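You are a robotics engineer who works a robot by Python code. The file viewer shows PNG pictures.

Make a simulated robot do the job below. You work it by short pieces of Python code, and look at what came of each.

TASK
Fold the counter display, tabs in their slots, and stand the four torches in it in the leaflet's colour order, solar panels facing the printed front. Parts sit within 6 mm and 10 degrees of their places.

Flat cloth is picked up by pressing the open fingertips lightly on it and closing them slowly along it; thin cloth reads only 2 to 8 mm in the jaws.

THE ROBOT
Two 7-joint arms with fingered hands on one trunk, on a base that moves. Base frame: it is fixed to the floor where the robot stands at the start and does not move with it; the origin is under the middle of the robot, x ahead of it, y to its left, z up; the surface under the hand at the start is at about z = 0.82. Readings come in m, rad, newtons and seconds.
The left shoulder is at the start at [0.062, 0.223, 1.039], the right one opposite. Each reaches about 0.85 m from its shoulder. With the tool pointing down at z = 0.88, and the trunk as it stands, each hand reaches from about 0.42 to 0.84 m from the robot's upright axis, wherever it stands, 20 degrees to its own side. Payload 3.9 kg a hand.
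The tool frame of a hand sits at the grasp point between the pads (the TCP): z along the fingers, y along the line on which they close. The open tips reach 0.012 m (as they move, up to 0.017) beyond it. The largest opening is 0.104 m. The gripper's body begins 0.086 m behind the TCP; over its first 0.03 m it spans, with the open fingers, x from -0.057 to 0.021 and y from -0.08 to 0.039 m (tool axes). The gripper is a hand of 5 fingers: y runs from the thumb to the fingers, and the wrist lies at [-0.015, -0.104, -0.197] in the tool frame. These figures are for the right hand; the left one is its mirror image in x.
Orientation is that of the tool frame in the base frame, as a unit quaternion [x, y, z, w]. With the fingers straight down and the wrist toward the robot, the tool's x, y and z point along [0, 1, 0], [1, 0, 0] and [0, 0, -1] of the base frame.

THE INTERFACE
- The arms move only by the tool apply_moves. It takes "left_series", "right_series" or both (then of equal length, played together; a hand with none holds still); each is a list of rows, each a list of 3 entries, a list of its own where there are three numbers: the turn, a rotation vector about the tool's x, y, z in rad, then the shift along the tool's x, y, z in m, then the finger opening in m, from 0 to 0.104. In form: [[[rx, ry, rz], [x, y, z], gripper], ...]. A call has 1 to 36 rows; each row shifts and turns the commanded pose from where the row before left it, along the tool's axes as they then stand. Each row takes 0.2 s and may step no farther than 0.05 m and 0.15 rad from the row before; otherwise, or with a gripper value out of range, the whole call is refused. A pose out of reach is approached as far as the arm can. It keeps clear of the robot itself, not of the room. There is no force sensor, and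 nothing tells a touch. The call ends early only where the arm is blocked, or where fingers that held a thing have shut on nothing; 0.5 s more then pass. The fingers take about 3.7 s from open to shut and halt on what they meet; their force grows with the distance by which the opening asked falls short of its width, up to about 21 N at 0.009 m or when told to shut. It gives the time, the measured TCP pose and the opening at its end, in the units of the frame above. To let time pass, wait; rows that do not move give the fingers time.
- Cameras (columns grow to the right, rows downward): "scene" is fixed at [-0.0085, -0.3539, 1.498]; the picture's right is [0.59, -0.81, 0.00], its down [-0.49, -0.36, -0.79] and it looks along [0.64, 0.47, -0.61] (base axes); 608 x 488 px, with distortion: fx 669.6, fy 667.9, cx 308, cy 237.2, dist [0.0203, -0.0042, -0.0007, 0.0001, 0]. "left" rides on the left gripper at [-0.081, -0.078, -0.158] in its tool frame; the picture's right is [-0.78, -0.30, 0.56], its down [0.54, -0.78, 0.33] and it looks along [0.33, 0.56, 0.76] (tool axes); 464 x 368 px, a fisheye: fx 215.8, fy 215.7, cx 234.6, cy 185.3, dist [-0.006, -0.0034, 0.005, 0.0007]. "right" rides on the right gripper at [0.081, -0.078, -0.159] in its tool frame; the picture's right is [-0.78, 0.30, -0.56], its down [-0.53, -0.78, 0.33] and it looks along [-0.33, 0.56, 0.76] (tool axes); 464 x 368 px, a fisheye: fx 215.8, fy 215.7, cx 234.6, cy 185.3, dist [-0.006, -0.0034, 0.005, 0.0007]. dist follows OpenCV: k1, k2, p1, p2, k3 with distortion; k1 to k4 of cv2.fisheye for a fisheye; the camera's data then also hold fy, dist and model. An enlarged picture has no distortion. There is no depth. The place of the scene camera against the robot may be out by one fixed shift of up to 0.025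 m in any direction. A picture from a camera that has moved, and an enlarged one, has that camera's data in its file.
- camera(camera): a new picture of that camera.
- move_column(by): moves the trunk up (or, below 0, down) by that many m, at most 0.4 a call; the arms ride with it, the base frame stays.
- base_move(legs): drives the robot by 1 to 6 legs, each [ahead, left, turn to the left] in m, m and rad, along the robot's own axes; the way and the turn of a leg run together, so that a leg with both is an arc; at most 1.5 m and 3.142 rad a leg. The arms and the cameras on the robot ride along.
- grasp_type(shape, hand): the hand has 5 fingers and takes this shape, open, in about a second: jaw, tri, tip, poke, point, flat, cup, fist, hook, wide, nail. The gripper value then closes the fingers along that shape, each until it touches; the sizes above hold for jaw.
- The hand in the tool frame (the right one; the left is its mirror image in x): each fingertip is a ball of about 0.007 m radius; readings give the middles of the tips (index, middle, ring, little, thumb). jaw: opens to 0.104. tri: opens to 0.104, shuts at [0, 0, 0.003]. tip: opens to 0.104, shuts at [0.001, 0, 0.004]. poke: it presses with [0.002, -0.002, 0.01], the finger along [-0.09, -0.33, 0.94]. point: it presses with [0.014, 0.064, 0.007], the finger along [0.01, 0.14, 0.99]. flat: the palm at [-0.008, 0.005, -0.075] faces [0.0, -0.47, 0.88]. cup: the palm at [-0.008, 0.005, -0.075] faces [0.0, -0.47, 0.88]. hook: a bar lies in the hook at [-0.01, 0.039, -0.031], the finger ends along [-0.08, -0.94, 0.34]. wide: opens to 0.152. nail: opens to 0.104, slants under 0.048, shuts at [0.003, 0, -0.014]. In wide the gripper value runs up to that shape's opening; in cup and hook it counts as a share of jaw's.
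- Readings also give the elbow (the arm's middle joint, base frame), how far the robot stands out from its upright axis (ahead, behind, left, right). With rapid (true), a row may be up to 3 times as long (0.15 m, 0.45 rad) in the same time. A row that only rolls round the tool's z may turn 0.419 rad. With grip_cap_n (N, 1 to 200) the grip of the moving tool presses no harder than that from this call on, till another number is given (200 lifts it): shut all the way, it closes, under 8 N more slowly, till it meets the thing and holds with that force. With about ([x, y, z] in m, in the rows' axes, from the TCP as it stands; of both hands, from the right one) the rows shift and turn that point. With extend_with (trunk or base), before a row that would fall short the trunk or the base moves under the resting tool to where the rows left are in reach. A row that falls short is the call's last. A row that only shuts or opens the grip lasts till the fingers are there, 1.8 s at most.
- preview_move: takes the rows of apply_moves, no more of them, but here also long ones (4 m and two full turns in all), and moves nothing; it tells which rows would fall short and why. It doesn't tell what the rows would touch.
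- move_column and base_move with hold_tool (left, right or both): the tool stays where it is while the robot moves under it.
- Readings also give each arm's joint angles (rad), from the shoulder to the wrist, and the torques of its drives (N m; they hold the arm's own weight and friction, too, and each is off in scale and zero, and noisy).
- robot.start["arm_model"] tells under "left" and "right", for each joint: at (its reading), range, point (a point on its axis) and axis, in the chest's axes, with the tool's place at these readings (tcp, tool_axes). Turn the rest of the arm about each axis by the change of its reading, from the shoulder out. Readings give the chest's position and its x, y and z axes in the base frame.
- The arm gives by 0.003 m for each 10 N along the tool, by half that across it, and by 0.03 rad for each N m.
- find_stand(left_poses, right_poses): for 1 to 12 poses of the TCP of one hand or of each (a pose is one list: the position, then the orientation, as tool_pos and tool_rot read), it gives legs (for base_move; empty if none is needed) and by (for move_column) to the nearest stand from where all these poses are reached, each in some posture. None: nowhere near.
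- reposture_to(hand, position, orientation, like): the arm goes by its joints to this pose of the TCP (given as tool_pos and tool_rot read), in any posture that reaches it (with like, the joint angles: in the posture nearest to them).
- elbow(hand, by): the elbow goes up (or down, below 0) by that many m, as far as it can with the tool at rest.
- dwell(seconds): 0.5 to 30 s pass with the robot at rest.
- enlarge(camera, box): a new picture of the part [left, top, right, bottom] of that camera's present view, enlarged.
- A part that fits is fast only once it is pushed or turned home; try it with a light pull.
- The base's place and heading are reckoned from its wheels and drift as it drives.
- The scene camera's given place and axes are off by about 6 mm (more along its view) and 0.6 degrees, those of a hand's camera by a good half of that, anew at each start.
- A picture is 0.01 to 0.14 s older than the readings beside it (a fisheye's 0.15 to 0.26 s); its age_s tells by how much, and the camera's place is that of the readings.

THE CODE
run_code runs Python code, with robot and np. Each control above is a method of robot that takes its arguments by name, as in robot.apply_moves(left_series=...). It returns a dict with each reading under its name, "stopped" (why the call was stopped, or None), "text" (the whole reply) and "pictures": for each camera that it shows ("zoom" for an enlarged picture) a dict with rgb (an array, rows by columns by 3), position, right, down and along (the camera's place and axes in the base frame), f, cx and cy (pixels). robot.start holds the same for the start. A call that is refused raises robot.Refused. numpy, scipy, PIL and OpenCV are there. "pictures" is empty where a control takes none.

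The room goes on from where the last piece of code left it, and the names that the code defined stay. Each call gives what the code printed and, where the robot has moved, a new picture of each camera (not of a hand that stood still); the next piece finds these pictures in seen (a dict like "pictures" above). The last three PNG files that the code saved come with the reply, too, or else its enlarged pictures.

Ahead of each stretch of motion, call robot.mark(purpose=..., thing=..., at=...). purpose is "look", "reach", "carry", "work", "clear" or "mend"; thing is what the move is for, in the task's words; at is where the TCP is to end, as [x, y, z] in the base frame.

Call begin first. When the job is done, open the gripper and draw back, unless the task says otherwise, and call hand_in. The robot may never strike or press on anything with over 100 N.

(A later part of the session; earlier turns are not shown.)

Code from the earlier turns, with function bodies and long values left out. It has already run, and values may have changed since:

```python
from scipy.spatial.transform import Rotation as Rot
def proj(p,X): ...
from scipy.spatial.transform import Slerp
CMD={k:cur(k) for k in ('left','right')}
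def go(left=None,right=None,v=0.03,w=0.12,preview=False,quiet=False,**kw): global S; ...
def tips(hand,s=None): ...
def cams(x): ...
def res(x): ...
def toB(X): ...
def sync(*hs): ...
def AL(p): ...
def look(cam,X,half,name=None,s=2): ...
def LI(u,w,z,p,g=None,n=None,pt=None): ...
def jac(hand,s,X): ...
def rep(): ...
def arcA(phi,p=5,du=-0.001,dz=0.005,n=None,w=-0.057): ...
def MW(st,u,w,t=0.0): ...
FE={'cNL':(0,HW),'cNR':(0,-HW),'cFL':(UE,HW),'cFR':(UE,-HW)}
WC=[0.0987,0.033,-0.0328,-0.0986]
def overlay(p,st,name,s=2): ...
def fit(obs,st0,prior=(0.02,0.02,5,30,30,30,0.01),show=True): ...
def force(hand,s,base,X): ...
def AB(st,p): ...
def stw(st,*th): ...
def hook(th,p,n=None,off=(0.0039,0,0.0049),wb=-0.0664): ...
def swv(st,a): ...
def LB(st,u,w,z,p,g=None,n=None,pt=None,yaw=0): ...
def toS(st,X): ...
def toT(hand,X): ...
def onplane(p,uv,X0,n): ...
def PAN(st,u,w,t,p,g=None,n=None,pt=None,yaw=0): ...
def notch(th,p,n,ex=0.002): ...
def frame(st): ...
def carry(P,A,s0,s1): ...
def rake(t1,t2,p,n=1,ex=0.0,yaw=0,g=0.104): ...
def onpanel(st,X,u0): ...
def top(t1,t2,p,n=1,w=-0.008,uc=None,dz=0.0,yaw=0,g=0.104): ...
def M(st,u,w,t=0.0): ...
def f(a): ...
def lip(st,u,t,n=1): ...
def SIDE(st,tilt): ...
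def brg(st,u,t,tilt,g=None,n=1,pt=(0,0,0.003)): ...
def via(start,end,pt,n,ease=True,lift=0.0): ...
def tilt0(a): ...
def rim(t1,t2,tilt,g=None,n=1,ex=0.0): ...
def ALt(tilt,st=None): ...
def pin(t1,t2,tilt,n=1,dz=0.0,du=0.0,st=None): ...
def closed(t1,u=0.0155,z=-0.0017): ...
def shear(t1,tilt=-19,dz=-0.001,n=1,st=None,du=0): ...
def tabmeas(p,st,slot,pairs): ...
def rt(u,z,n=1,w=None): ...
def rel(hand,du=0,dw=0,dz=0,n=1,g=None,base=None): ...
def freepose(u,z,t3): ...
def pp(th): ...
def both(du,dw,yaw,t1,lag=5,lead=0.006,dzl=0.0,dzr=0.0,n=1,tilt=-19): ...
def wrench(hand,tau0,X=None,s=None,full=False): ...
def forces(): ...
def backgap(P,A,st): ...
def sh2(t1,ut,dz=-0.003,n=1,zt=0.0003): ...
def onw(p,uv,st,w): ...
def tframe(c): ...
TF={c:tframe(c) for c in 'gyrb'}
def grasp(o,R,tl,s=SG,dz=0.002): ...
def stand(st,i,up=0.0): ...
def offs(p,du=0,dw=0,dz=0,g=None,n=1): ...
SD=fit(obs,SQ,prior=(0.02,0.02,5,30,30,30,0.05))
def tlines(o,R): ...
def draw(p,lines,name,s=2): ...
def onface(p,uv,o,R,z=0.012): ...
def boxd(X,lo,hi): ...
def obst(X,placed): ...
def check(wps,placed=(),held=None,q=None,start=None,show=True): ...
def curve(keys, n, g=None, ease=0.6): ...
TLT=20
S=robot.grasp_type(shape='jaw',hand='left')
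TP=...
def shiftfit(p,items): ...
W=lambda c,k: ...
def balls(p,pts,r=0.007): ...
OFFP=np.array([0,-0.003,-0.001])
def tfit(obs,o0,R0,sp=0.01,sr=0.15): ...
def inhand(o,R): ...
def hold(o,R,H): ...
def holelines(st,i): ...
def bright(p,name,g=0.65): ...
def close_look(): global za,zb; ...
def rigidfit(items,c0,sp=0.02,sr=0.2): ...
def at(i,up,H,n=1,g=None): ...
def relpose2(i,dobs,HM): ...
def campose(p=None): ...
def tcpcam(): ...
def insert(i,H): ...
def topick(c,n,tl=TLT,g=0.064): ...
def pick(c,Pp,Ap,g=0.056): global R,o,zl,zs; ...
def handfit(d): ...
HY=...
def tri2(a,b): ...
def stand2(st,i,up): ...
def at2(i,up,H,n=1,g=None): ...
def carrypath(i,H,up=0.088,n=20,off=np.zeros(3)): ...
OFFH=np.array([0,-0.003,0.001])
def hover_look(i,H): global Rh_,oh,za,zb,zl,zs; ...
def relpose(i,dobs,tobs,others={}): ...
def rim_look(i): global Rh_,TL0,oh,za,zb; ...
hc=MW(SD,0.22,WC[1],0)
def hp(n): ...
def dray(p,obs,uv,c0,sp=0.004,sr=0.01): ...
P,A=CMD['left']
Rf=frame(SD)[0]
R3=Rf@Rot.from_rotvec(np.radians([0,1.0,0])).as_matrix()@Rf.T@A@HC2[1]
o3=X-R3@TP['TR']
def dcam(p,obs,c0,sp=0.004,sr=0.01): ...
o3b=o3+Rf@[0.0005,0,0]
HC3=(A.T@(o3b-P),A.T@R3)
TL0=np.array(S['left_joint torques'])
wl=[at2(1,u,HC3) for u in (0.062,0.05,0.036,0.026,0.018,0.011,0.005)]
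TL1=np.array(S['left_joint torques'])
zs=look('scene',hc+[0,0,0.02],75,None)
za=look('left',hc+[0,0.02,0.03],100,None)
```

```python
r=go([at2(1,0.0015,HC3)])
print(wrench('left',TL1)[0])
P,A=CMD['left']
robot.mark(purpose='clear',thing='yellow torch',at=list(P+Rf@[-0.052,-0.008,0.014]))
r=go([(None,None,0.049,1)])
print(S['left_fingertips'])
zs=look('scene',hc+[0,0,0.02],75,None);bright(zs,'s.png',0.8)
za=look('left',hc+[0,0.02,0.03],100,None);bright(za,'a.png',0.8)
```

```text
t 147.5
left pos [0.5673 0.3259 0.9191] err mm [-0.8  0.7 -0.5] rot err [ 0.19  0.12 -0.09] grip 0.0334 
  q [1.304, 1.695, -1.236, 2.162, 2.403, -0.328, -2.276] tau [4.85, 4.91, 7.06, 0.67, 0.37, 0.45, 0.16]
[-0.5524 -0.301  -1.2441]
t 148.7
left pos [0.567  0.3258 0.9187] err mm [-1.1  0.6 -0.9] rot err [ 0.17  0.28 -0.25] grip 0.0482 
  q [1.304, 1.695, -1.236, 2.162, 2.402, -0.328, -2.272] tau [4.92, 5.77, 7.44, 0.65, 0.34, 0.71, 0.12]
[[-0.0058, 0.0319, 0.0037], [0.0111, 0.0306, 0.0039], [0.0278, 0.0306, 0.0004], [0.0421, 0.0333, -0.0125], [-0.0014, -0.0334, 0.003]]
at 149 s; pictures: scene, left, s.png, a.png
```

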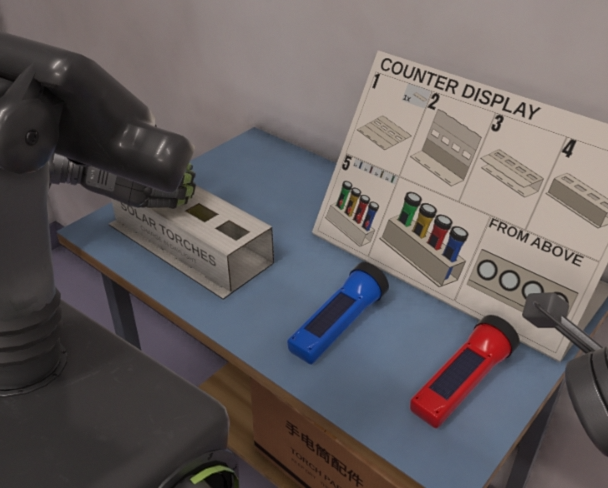

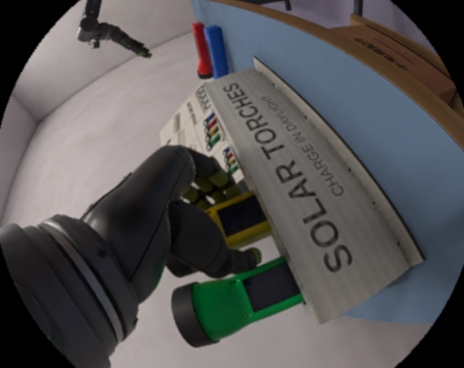

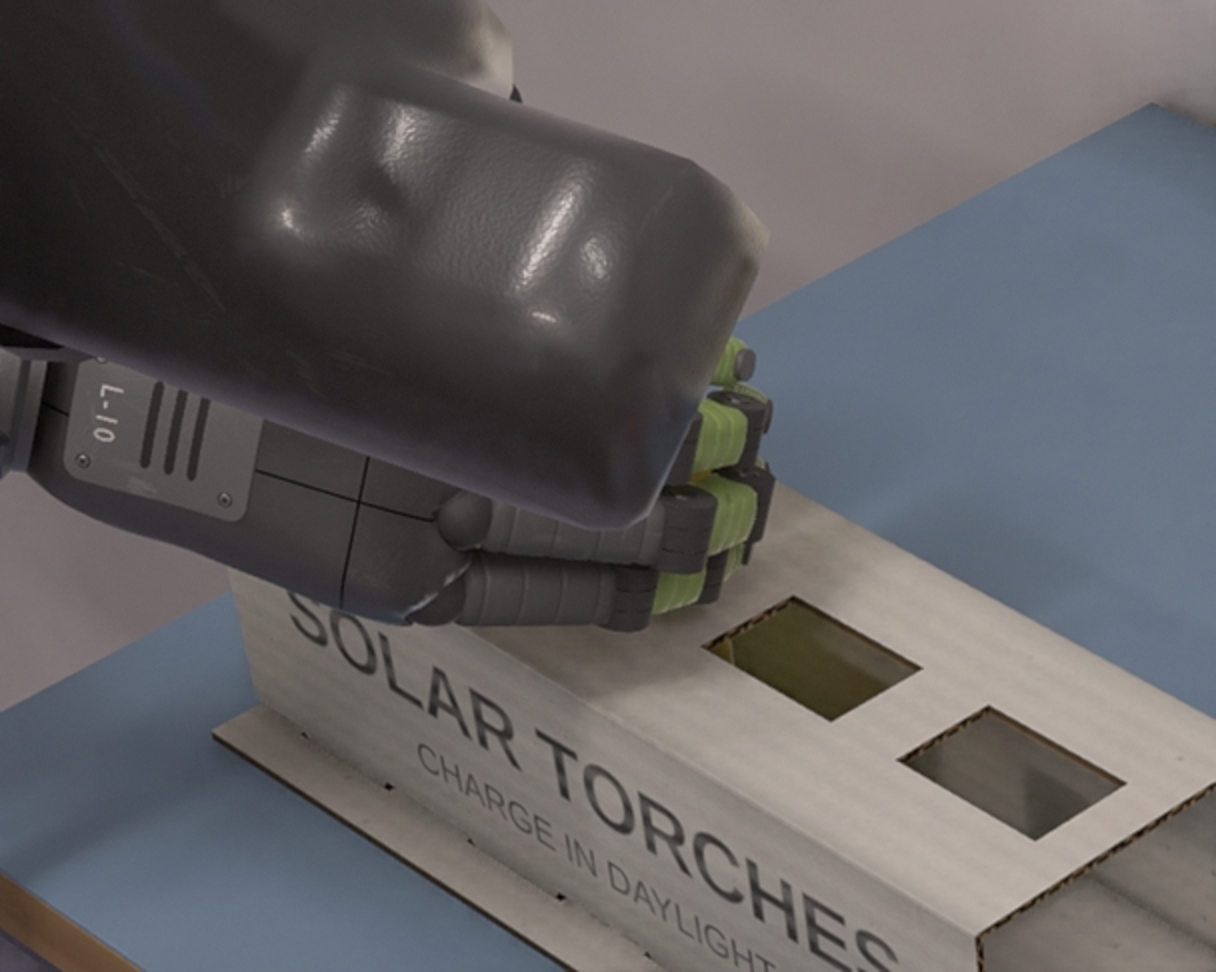

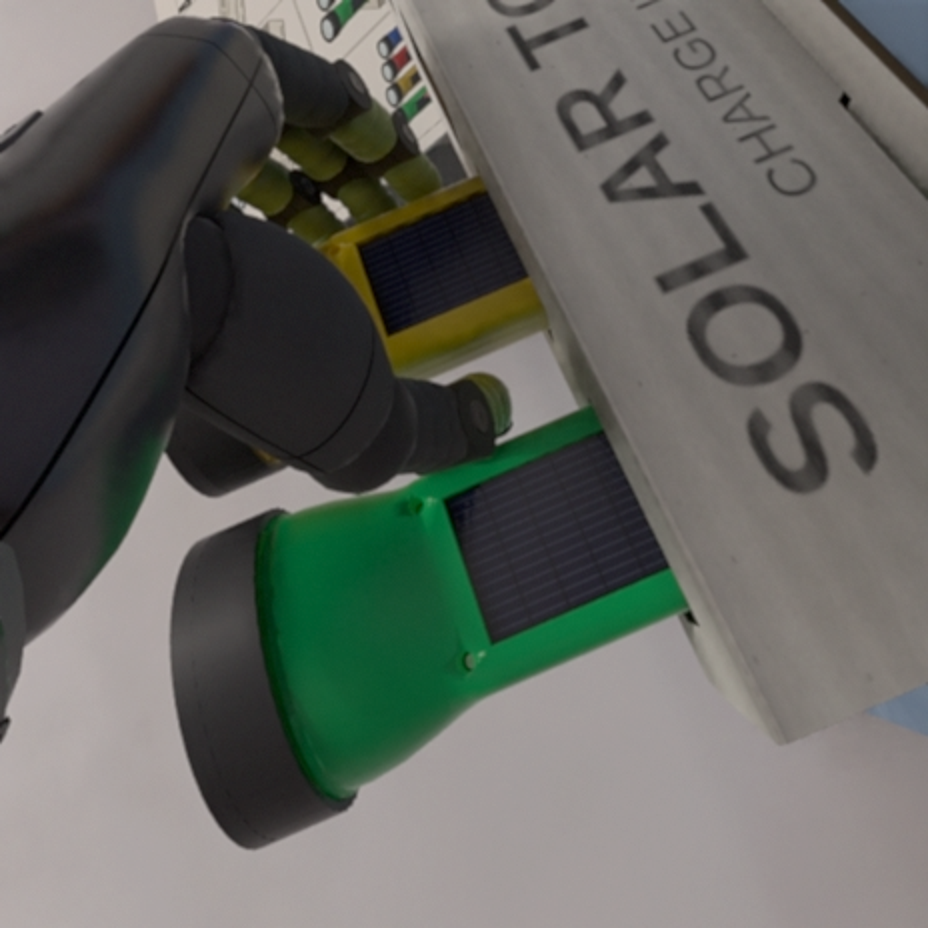

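```python
wl,(Pp,Ap)=topick('r',22)
print(Pp,TF['r'],TF['b'])
for w in wl: print(w[0],w[2])
check(wl+[(Pp,Ap,None,2)],placed=(0,1),k0=2)
r=go(wl+[(Pp,Ap,None,2)],preview=True)
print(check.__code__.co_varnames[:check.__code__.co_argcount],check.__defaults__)
print({k:FE[k] for k in FE if k[1]=='2'})
```

```text
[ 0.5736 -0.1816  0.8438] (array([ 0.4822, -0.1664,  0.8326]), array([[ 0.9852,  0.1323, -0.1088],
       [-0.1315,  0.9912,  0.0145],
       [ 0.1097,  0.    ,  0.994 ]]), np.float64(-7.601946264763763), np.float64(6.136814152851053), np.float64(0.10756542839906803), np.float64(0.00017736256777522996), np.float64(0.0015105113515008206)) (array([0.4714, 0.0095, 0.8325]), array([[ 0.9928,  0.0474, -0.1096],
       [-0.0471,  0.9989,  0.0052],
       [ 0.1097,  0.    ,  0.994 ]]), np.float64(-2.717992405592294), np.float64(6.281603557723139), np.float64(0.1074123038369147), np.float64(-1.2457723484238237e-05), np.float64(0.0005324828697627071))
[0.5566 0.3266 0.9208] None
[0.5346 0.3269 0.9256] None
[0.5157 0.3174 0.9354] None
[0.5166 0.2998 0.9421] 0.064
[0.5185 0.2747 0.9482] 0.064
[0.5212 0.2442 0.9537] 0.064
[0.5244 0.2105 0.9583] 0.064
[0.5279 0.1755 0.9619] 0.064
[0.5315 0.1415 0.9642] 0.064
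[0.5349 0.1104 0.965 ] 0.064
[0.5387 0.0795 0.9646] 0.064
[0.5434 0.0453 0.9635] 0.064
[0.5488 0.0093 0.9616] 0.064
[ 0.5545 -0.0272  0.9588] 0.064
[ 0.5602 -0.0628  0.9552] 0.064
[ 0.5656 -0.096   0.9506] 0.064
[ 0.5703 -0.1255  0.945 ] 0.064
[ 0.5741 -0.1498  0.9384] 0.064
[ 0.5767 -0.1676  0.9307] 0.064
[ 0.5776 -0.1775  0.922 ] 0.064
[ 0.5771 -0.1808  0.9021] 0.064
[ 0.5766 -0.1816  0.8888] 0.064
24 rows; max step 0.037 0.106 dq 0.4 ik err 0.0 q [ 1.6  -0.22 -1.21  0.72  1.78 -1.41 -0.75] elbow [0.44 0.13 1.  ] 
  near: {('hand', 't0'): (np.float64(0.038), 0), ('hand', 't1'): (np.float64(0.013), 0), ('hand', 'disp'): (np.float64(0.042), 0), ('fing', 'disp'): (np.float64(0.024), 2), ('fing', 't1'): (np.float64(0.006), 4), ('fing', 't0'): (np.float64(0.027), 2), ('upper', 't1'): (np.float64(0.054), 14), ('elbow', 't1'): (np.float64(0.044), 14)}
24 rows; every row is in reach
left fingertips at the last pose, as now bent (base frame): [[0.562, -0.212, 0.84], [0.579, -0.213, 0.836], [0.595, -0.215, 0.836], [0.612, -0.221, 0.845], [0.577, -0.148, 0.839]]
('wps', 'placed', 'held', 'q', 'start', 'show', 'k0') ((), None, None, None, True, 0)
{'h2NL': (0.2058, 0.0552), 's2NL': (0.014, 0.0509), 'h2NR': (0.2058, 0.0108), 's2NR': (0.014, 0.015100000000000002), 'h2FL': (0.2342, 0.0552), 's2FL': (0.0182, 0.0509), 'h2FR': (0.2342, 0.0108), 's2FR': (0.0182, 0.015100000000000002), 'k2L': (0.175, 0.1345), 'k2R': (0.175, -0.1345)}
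at 149 s; pictures: scene
```

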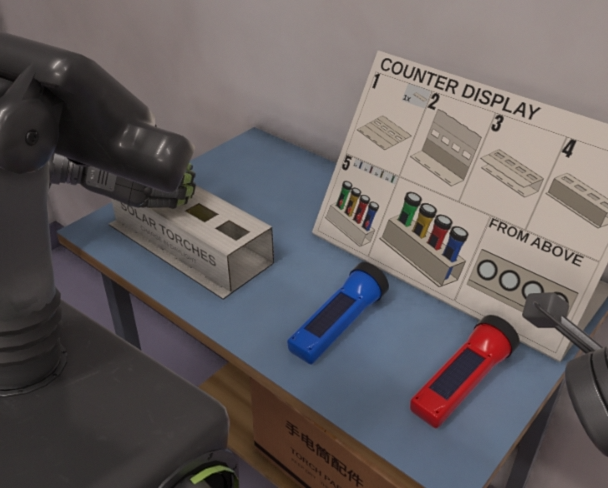

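```python
def topick(c,n,tl=TLT,g=0.064,back=0.06):
    P0,A0=CMD['left'];Pp,Ap=grasp(*TF[c][:2],tl);Pp=Pp+OFFP;Rf=frame(SD)[0];sl=Slerp([0,1],Rot.from_matrix([A0,Ap]))
    k1=P0+Rf@[-0.032,-0.002,0.004];k2=P0+Rf@[-back,-0.012,0.010]
    ym=max(Pp[1]+0.06,0.11);f=(P0[1]-ym)/(P0[1]-Pp[1])
    keys=[(P0+Rf@[0,-0.002,0],A0),(k1,A0),(k2,sl(0.02).as_matrix()),(np.array([0.512+(Pp[0]-0.512)*f*0.8,ym,0.965]),sl(0.1+0.8*f).as_matrix()),(Pp+[0.004,0.004,0.078],Ap),(Pp+[0.003,0,0.045],Ap)]
    wl=curve(keys,n)
    return [w[:2]+(None if k<5 else g,1) for k,w in enumerate(wl)],(Pp,Ap)
wl,(Pp,Ap)=topick('r',24)
for w in wl[:7]: print(w[0],w[2])
check(wl+[(Pp,Ap,None,2)],placed=(0,1),k0=3)
for k in (3,4,5,8,12,16,20): check(wl[:k],placed=(0,1),k0=k-1)
r=go(wl+[(Pp,Ap,None,2)],preview=True)
```

```text
[0.5575 0.3246 0.9207] None
[0.5371 0.3252 0.9234] None
[0.5086 0.3187 0.9287] None
[0.508  0.3059 0.9341] None
[0.5098 0.2863 0.9399] None
[0.5127 0.2612 0.9459] 0.064
[0.5163 0.2323 0.9517] 0.064
26 rows; max step 0.034 0.097 dq 0.4 ik err 0.0 q [ 1.59 -0.22 -1.18  0.72  1.75 -1.42 -0.74] elbow [0.44 0.13 0.99] 
  near: {('hand', 't0'): (np.float64(0.038), 0), ('hand', 't1'): (np.float64(0.012), 0), ('hand', 'disp'): (np.float64(0.041), 0), ('fing', 'disp'): (np.float64(0.024), 3), ('fing', 't1'): (np.float64(0.016), 5), ('fing', 't0'): (np.float64(0.039), 3), ('upper', 't1'): (np.float64(0.05), 15), ('elbow', 't1'): (np.float64(0.04), 15), ('fore', 't1'): (np.float64(0.058), 15)}
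3 rows; max step 0.03 0.023 dq 0.09 ik err 0.0 q [ 1.35  1.86 -1.3   2.3   2.53 -0.34 -2.36] elbow [0.06 0.54 1.07] 
  near: {('hand', 't0'): (np.float64(0.038), 0), ('hand', 't1'): (np.float64(0.012), 0), ('hand', 'disp'): (np.float64(0.041), 0), ('fing', 'disp'): (np.float64(0.019), 2), ('fing', 't1'): (np.float64(0.032), 2), ('fing', 't0'): (np.float64(0.034), 2)}
4 rows; max step 0.03 0.041 dq 0.2 ik err 0.0 q [ 1.23  1.84 -1.14  2.32  2.4  -0.34 -2.16] elbow [0.07 0.54 1.08] 
  near: {('hand', 't0'): (np.float64(0.038), 0), ('hand', 't1'): (np.float64(0.012), 0), ('hand', 'disp'): (np.float64(0.041), 0), ('fing', 'disp'): (np.float64(0.024), 3), ('fing', 't1'): (np.float64(0.025), 3), ('fing', 't0'): (np.float64(0.039), 3)}
5 rows; max step 0.03 0.059 dq 0.34 ik err 0.0 q [ 1.1   1.8  -0.94  2.34  2.16 -0.37 -1.82] elbow [0.09 0.55 1.08] 
  near: {('hand', 't0'): (np.float64(0.038), 0), ('hand', 't1'): (np.float64(0.012), 0), ('hand', 'disp'): (np.float64(0.041), 0), ('fing', 'disp'): (np.float64(0.029), 4), ('fing', 't1'): (np.float64(0.017), 4), ('fing', 't0'): (np.float64(0.048), 4)}
8 rows; max step 0.032 0.089 dq 0.4 ik err 0.0 q [ 1.29  1.32 -0.79  2.32  1.61 -0.93 -0.95] elbow [0.22 0.54 1.01] 
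  near: {('hand', 't0'): (np.float64(0.038), 0), ('hand', 't1'): (np.float64(0.012), 0), ('hand', 'disp'): (np.float64(0.041), 0), ('fing', 'disp'): (np.float64(0.045), 7), ('fing', 't1'): (np.float64(0.055), 7)}
12 rows; max step 0.032 0.09 dq 0.4 ik err 0.0 q [ 1.58  0.77 -0.97  2.06  1.57 -1.3  -0.57] elbow [0.38 0.44 1.01] 
  near: {('hand', 't0'): (np.float64(0.038), 0), ('hand', 't1'): (np.float64(0.012), 0), ('hand', 'disp'): (np.float64(0.041), 0)}
16 rows; max step 0.034 0.097 dq 0.4 ik err 0.0 q [ 1.68  0.29 -1.09  1.53  1.69 -1.42 -0.49] elbow [0.45 0.3  1.03] 
  near: {('hand', 't0'): (np.float64(0.038), 0), ('hand', 't1'): (np.float64(0.012), 0), ('hand', 'disp'): (np.float64(0.041), 0), ('upper', 't1'): (np.float64(0.05), 15), ('elbow', 't1'): (np.float64(0.04), 15), ('fore', 't1'): (np.float64(0.058), 15)}
20 rows; max step 0.034 0.097 dq 0.4 ik err 0.0 q [ 1.73 -0.14 -1.12  0.85  1.8  -1.51 -0.63] elbow [0.45 0.16 1.04] 
  near: {('hand', 't0'): (np.float64(0.038), 0), ('hand', 't1'): (np.float64(0.012), 0), ('hand', 'disp'): (np.float64(0.041), 0), ('upper', 't1'): (np.float64(0.05), 15), ('elbow', 't1'): (np.float64(0.04), 15), ('fore', 't1'): (np.float64(0.058), 15)}
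26 rows; every row is in reach
left fingertips at the last pose, as now bent (base frame): [[0.562, -0.212, 0.84], [0.579, -0.213, 0.835], [0.595, -0.215, 0.836], [0.612, -0.22, 0.845], [0.577, -0.148, 0.839]]
at 149 s; pictures: scene
```

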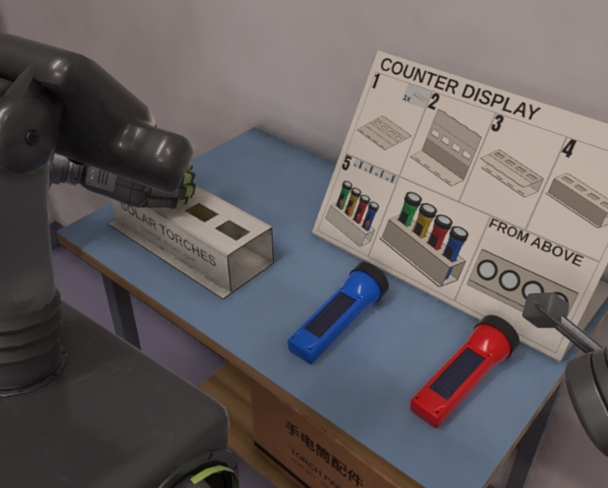

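```python
print(TF['g'][0],TF['y'][0])
robot.mark(purpose='reach',thing='red torch',at=list(Pp))
r=go(wl)
print(S['left_elbow'])
o,R=TF['r'][:2]
zl=look('left',o+R@[0.07,0,0],85,None);draw(zl,tlines(o,R),'l.png')
zs=look('scene',Pp,80,None);draw(zs,tlines(o,R),'s.png')
z2=look('scene',hc+[0,0,0.02],85,None);draw(z2,tlines(*stand(SD,0))+tlines(*stand(SD,1))+holelines(SD,2)+holelines(SD,3),'d.png')
```

```text
[ 0.4528 -0.0645  0.8325] [0.4791 0.0934 0.8322]
t 154.6
left pos [ 0.5762 -0.1813  0.8879] err mm [-0.4  0.3 -0.9] rot err [ 0.09 -0.13 -0.26] grip 0.0622 
  q [1.742, -0.195, -1.347, 0.766, 1.984, -1.381, -0.695] tau [16.13, 0.13, 5.84, 1.79, 0.65, 0.36, 0.03]
[0.4505, 0.1412, 1.0378]
at 155 s; pictures: scene, left, l.png, s.png, d.png
```

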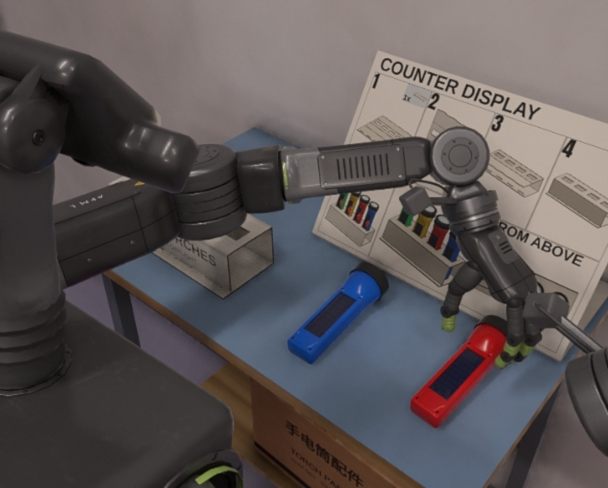

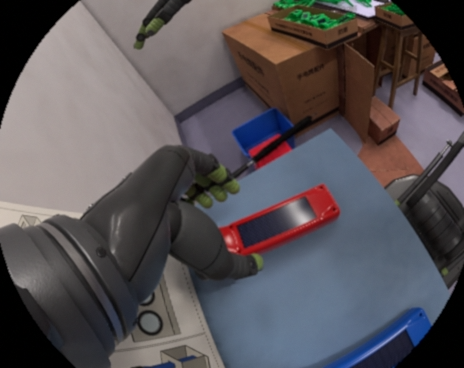

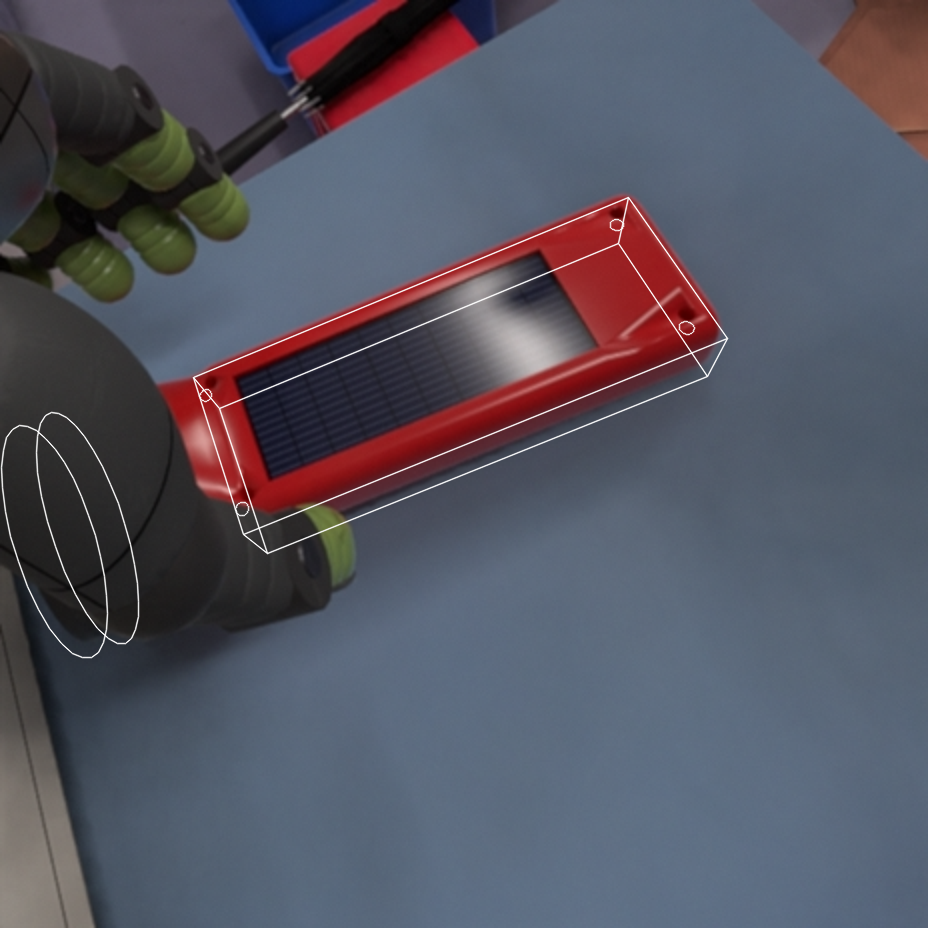

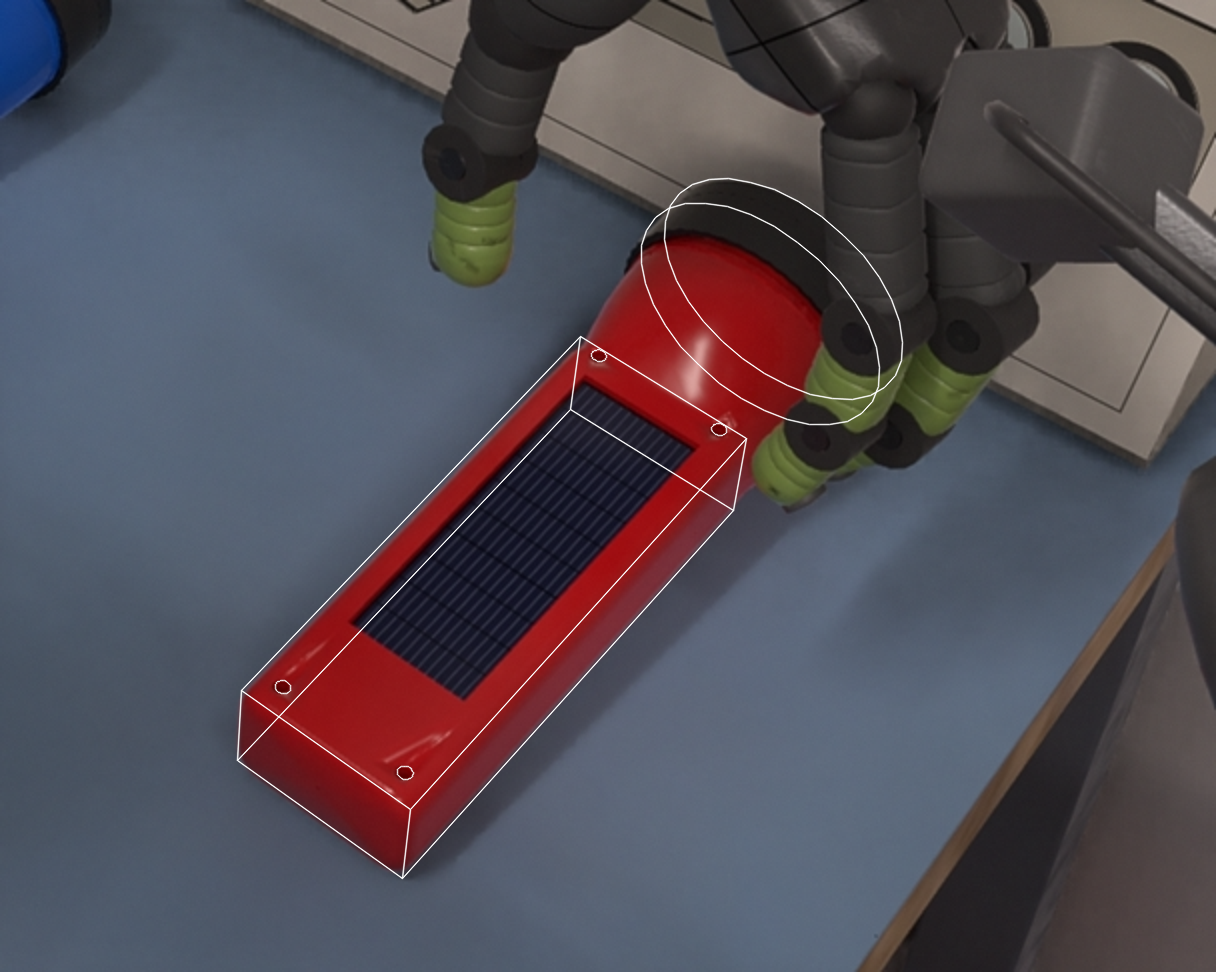

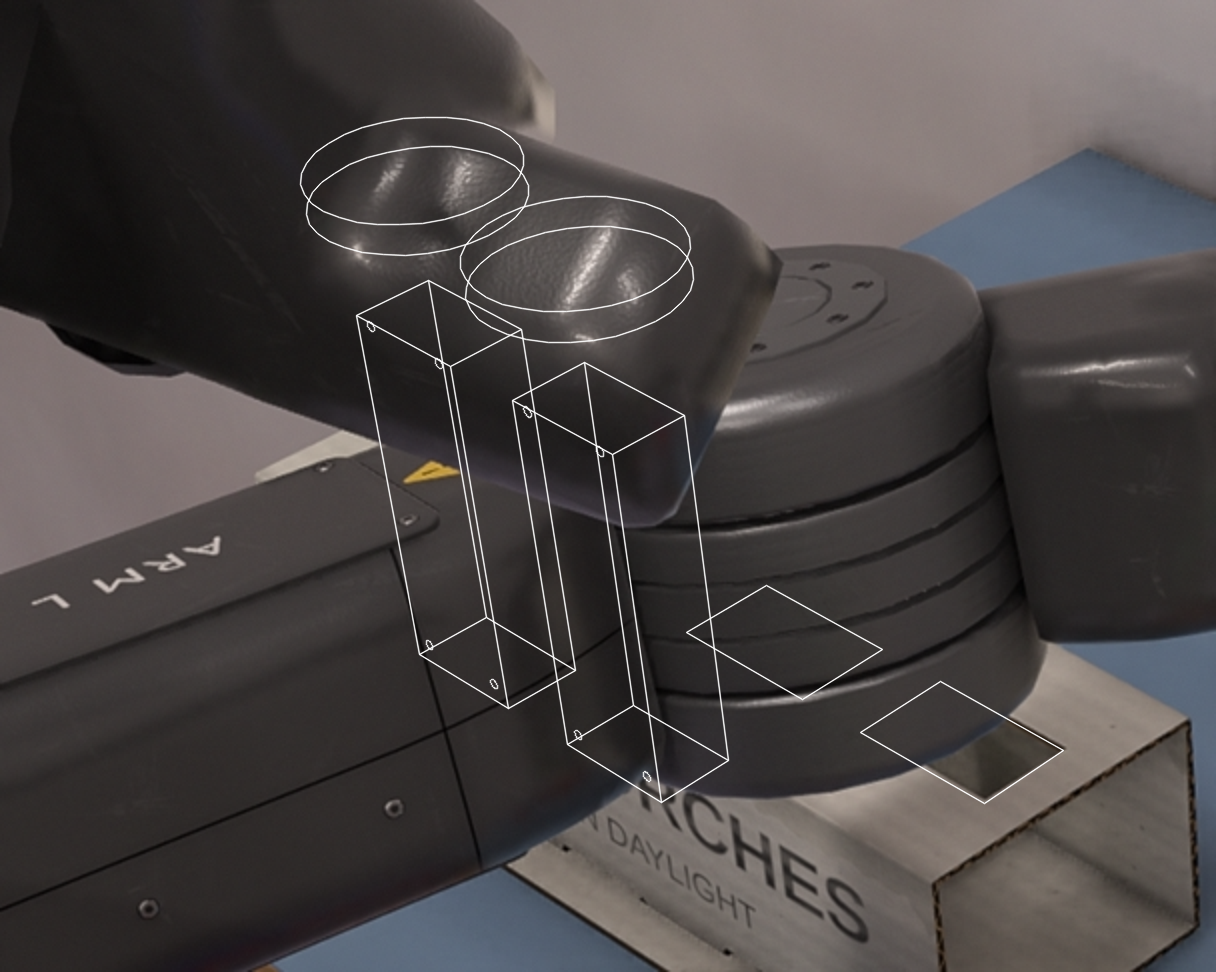

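```python
d={'TR':(617,216),'TL':(685,314),'HR':(208,384),'pTR':(540,250),'pTL':(599,347),'pHR':(236,376),'pHL':(272,480)}
tt,tR=rigidfit([(zl,o+R@TP[n],uv) for n,uv in d.items()],Pp,0.01,0.02)
print(OFFP)
T_=tips('left');print(T_)
print((proj(zs,T_)+.5)*2-.5)
```

```text
res px [1.2 1.4 1.6 0.9 0.2 0.9 0.3] 
 shift mm [-2.  -2.1 -0.2] deg [ 0.12 -0.75  0.3 ] +- [0.15 0.42 0.94 0.91 0.8  0.33]
[ 0.    -0.003 -0.001]
[[ 0.564  -0.2189  0.8847]
 [ 0.581  -0.221   0.8812]
 [ 0.5966 -0.2236  0.881 ]
 [ 0.6142 -0.228   0.8908]
 [ 0.5807 -0.1424  0.8854]]
[[797.4229 471.0062]
 [840.1751 434.6054]
 [883.9334 393.5854]
 [949.997  317.4936]
 [481.4699 246.8503]]
at 155 s; pictures: none, as the robot has not moved
```

```python
pick('r',Pp,Ap)
```

```text
t 157.5
left pos [ 0.5706 -0.1804  0.8419] err mm [-3.   1.2 -1.9] rot err [ 0.09 -0.13 -0.26] grip 0.033 
  q [1.709, -0.168, -1.48, 0.815, 2.061, -1.274, -0.73] tau [16.66, 0.24, 6.5, 1.47, 0.73, 0.3, 0.04]
[0.4528, 0.1483, 1.0252] [[-0.0057, 0.0257, 0.0037], [0.011, 0.0248, 0.004], [0.0287, 0.022, 0.0013], [0.0432, 0.0238, -0.0116], [-0.0024, -0.0268, 0.003]]
at 157 s; pictures: scene, left, l.png, s.png
```

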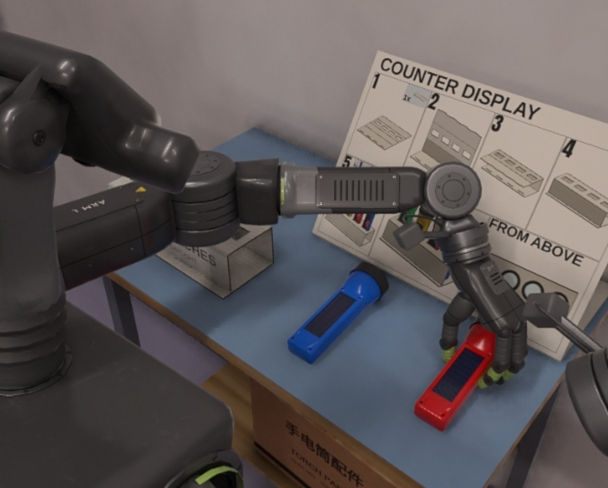

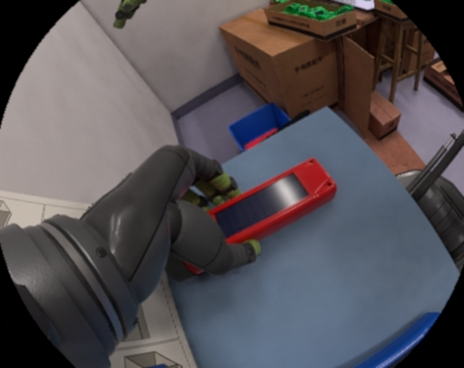

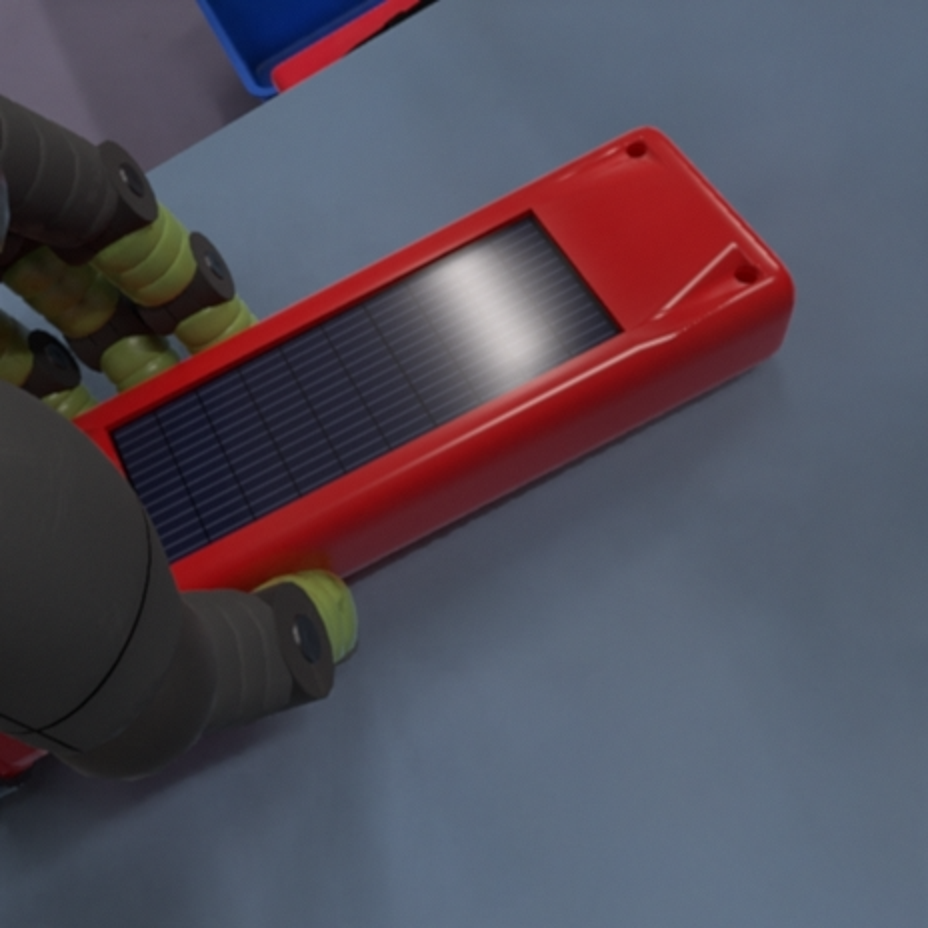

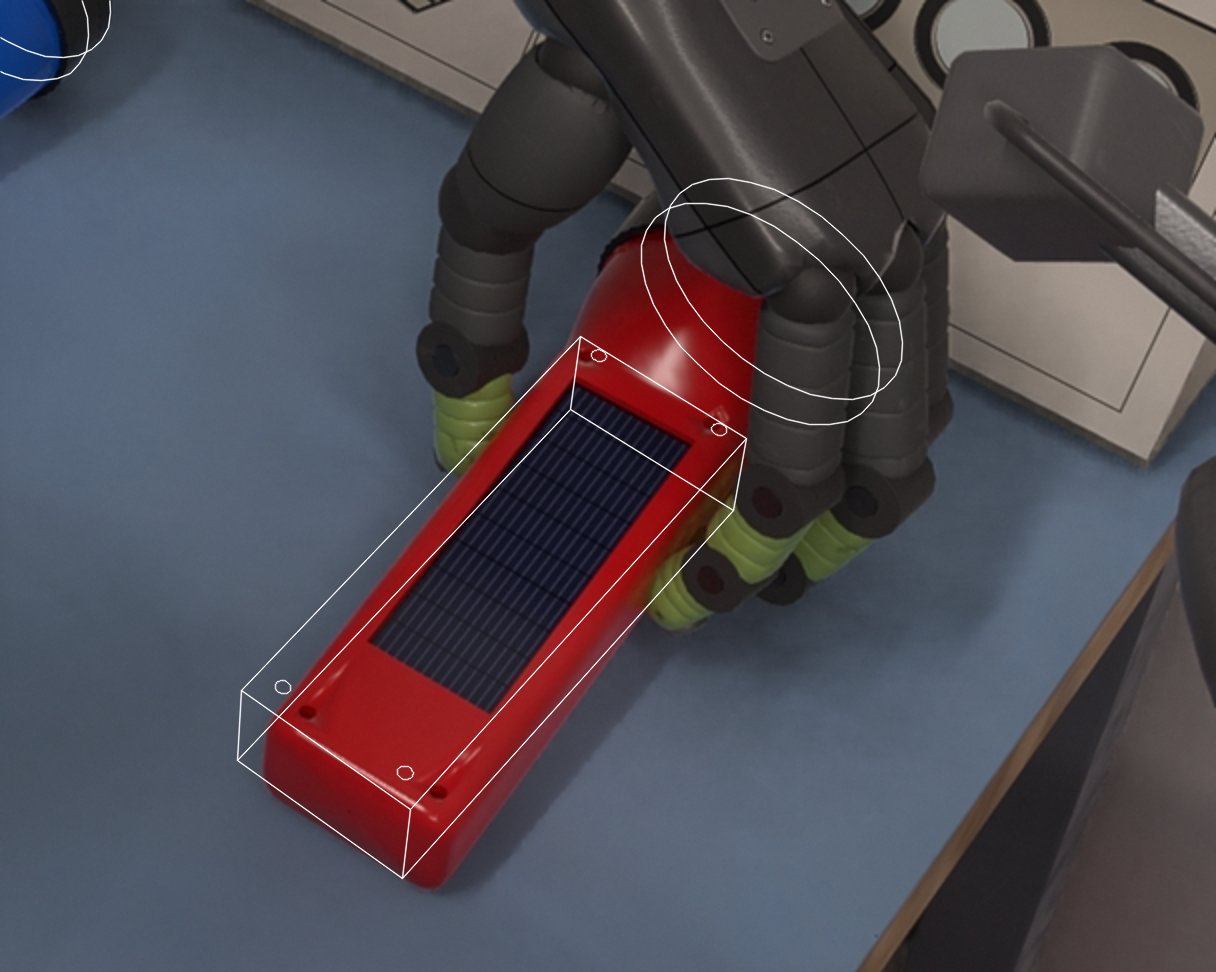

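```python
Hy=H
H,_=handfit({'TR':(637,150),'TL':(746,274),'pTR':(531,210),'pTL':(625,331),'pHR':(106,429)})
print(H,Hy,HC3)
# how far the pose at the display was from the pose at the pick, for yellow
Pa,Aa=at2(1,0.076,Hy)[:2];Pb,Ab=at2(1,0.076,HC3)[:2]
print('yellow corr',Pb-Pa,np.degrees(Rot.from_matrix(Ab@Aa.T).as_rotvec()),'tail',Aa@(HC3[0]-Hy[0]))
wl=carrypath(2,H,n=24,off=OFFH)
for w in wl: print(w[0])
check(wl,placed=(0,1),held=H)
r=go(wl+[at2(2,u,H) for u in (0.06,0.03,0.002)],preview=True)
check(wl+[at2(2,u,H) for u in (0.06,0.03,0.002)],placed=(0,1),held=H,k0=24)
```

```text
Traceback (most recent call last):
  File "code160", line 1, in <module>
    Hy=H
       ^
NameError: name 'H' is not defined
at 157 s; pictures: none, as the robot has not moved
```

```python
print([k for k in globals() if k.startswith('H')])
HRD,_=handfit({'TR':(637,150),'TL':(746,274),'pTR':(531,210),'pTL':(625,331),'pHR':(106,429)})
print(HRD)
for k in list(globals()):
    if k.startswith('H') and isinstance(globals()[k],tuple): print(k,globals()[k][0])
```

```text
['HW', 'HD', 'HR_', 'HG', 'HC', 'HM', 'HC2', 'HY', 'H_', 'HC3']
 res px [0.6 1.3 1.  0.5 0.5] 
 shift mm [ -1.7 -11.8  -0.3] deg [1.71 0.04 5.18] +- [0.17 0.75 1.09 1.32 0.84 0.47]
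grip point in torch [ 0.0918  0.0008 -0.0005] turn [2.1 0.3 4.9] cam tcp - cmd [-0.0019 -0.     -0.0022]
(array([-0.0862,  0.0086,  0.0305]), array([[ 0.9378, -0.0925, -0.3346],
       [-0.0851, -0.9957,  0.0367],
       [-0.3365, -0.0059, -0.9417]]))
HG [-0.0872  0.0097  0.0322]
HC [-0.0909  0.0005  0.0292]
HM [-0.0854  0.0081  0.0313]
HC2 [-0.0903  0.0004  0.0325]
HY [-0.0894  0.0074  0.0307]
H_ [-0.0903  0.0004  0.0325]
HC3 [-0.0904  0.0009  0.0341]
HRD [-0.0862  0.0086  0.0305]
at 157 s; pictures: none, as the robot has not moved
```

```python
dR=HC3[1]@HY[1].T;dt=HC3[0]-dR@HY[0];print(np.degrees(Rot.from_matrix(dR).as_rotvec()),dt)
HR2=(dR@HRD[0]+dt,dR@HRD[1])
wl=carrypath(2,HR2,up=0.084,n=25)
for w in wl: print(w[0],(w[0]+w[1]@HR2[0]))
check(wl,placed=(0,1),held=HR2)
ins=[at2(2,u,HR2) for u in (0.06,0.035,0.018,0.002)]
r=go(wl+ins,preview=True)
check(wl+ins,placed=(0,1),held=HR2,k0=24)
```

```text
[-0.0383  2.9577  1.6428] [-0.0025 -0.004  -0.0013]
[ 0.5736 -0.1815  0.8536] [ 0.4815 -0.1714  0.8413]
[ 0.5736 -0.1812  0.8732] [ 0.4816 -0.171   0.8599]
[ 0.5736 -0.1803  0.8914] [ 0.4819 -0.17    0.8762]
[ 0.5734 -0.1758  0.9046] [ 0.4823 -0.1652  0.8866]
[ 0.573  -0.1665  0.9172] [ 0.4828 -0.1556  0.8953]
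[ 0.5724 -0.1529  0.9292] [ 0.4835 -0.1416  0.9024]
[ 0.5716 -0.1358  0.9404] [ 0.4846 -0.124   0.9081]
[ 0.5707 -0.1157  0.9508] [ 0.4863 -0.1034  0.9125]
[ 0.5696 -0.0933  0.9603] [ 0.4885 -0.0805  0.9156]
[ 0.5685 -0.0692  0.9689] [ 0.4913 -0.0558  0.9178]
[ 0.5673 -0.0441  0.9763] [ 0.4948 -0.0302  0.919 ]
[ 0.5661 -0.0186  0.9827] [ 0.4987 -0.0041  0.9194]
[0.5649 0.0068 0.9878] [0.5032 0.0217 0.9192]
[0.5638 0.0313 0.9916] [0.5079 0.0467 0.9183]
[0.5627 0.0543 0.994 ] [0.5127 0.0701 0.9167]
[0.5618 0.0752 0.9951] [0.5174 0.0913 0.9143]
[0.5608 0.0952 0.9955] [0.5222 0.1117 0.9119]
[0.5599 0.1154 0.9958] [0.5272 0.1321 0.9099]
[0.559  0.1358 0.9962] [0.5323 0.1527 0.9082]
[0.558  0.1562 0.9965] [0.5376 0.1733 0.9068]
[0.5571 0.1768 0.9967] [0.5429 0.1941 0.9059]
[0.5561 0.1974 0.9969] [0.5483 0.2149 0.9053]
[0.5552 0.2182 0.997 ] [0.5537 0.2357 0.9051]
[0.5544 0.2342 0.997 ] [0.5579 0.2518 0.9052]
[0.554  0.2423 0.997 ] [0.56   0.2599 0.9054]
25 rows; max step 0.026 0.084 dq 0.12 ik err 0.0 q [ 1.86  1.54 -1.46  2.35  1.49 -0.55 -1.31] elbow [0.16 0.55 1.05] 
  near: {('torch', 'disp'): (np.float64(0.008), 21), ('torch', 't1'): (np.float64(0.027), 24)}
29 rows; every row is in reach
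left fingertips at the last pose, as now bent (base frame): [[0.563, 0.235, 0.908], [0.569, 0.234, 0.924], [0.573, 0.235, 0.94], [0.567, 0.232, 0.959], [0.568, 0.286, 0.915]]
29 rows; max step 0.026 0.094 dq 0.2 ik err 0.0 q [ 1.7   1.57 -1.61  2.25  1.76 -0.28 -1.64] elbow [0.15 0.55 1.04] 
  near: {('torch', 'disp'): (np.float64(-0.022), 28), ('torch', 't1'): (np.float64(0.005), 28), ('hand', 't1'): (np.float64(0.03), 28), ('hand', 'disp'): (np.float64(0.034), 28)}
at 157 s; pictures: scene
```

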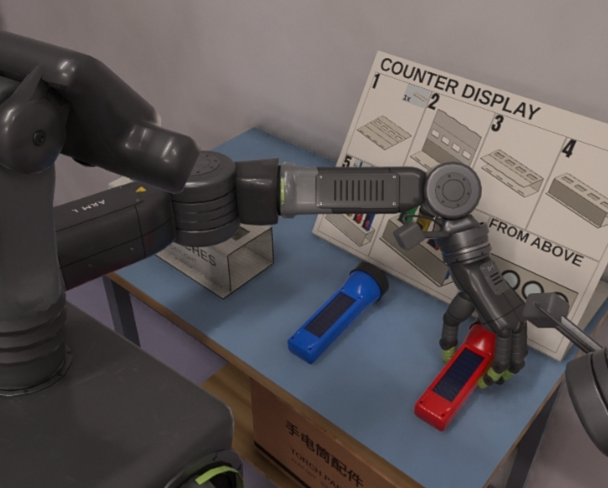

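```python
wl=carrypath(2,HR2,up=0.087,n=24)
robot.mark(purpose='carry',thing='red torch',at=list(at2(2,0.001,HR2)[0]))
r=go(wl)
print(S['left_elbow'])
hover_look(2,HR2)
hc=MW(SD,0.22,WC[2],0)
zs=look('scene',hc+[0,0,0.02],52,None);bright(zs,'s.png',0.8)
```

```text
t 163.5
left pos [0.5532 0.242  0.9993] err mm [-0.6  0.2 -0.7] rot err [ 0.25 -0.04  0.05] grip 0.0313 
  q [1.854, 1.529, -1.412, 2.389, 1.442, -0.586, -1.227] tau [5.78, 0.11, 7.14, -0.7, -0.15, 1.26, 0.04]
[0.164, 0.5501, 1.0452]
at 164 s; pictures: scene, left, a.png, b.png, s.png
```

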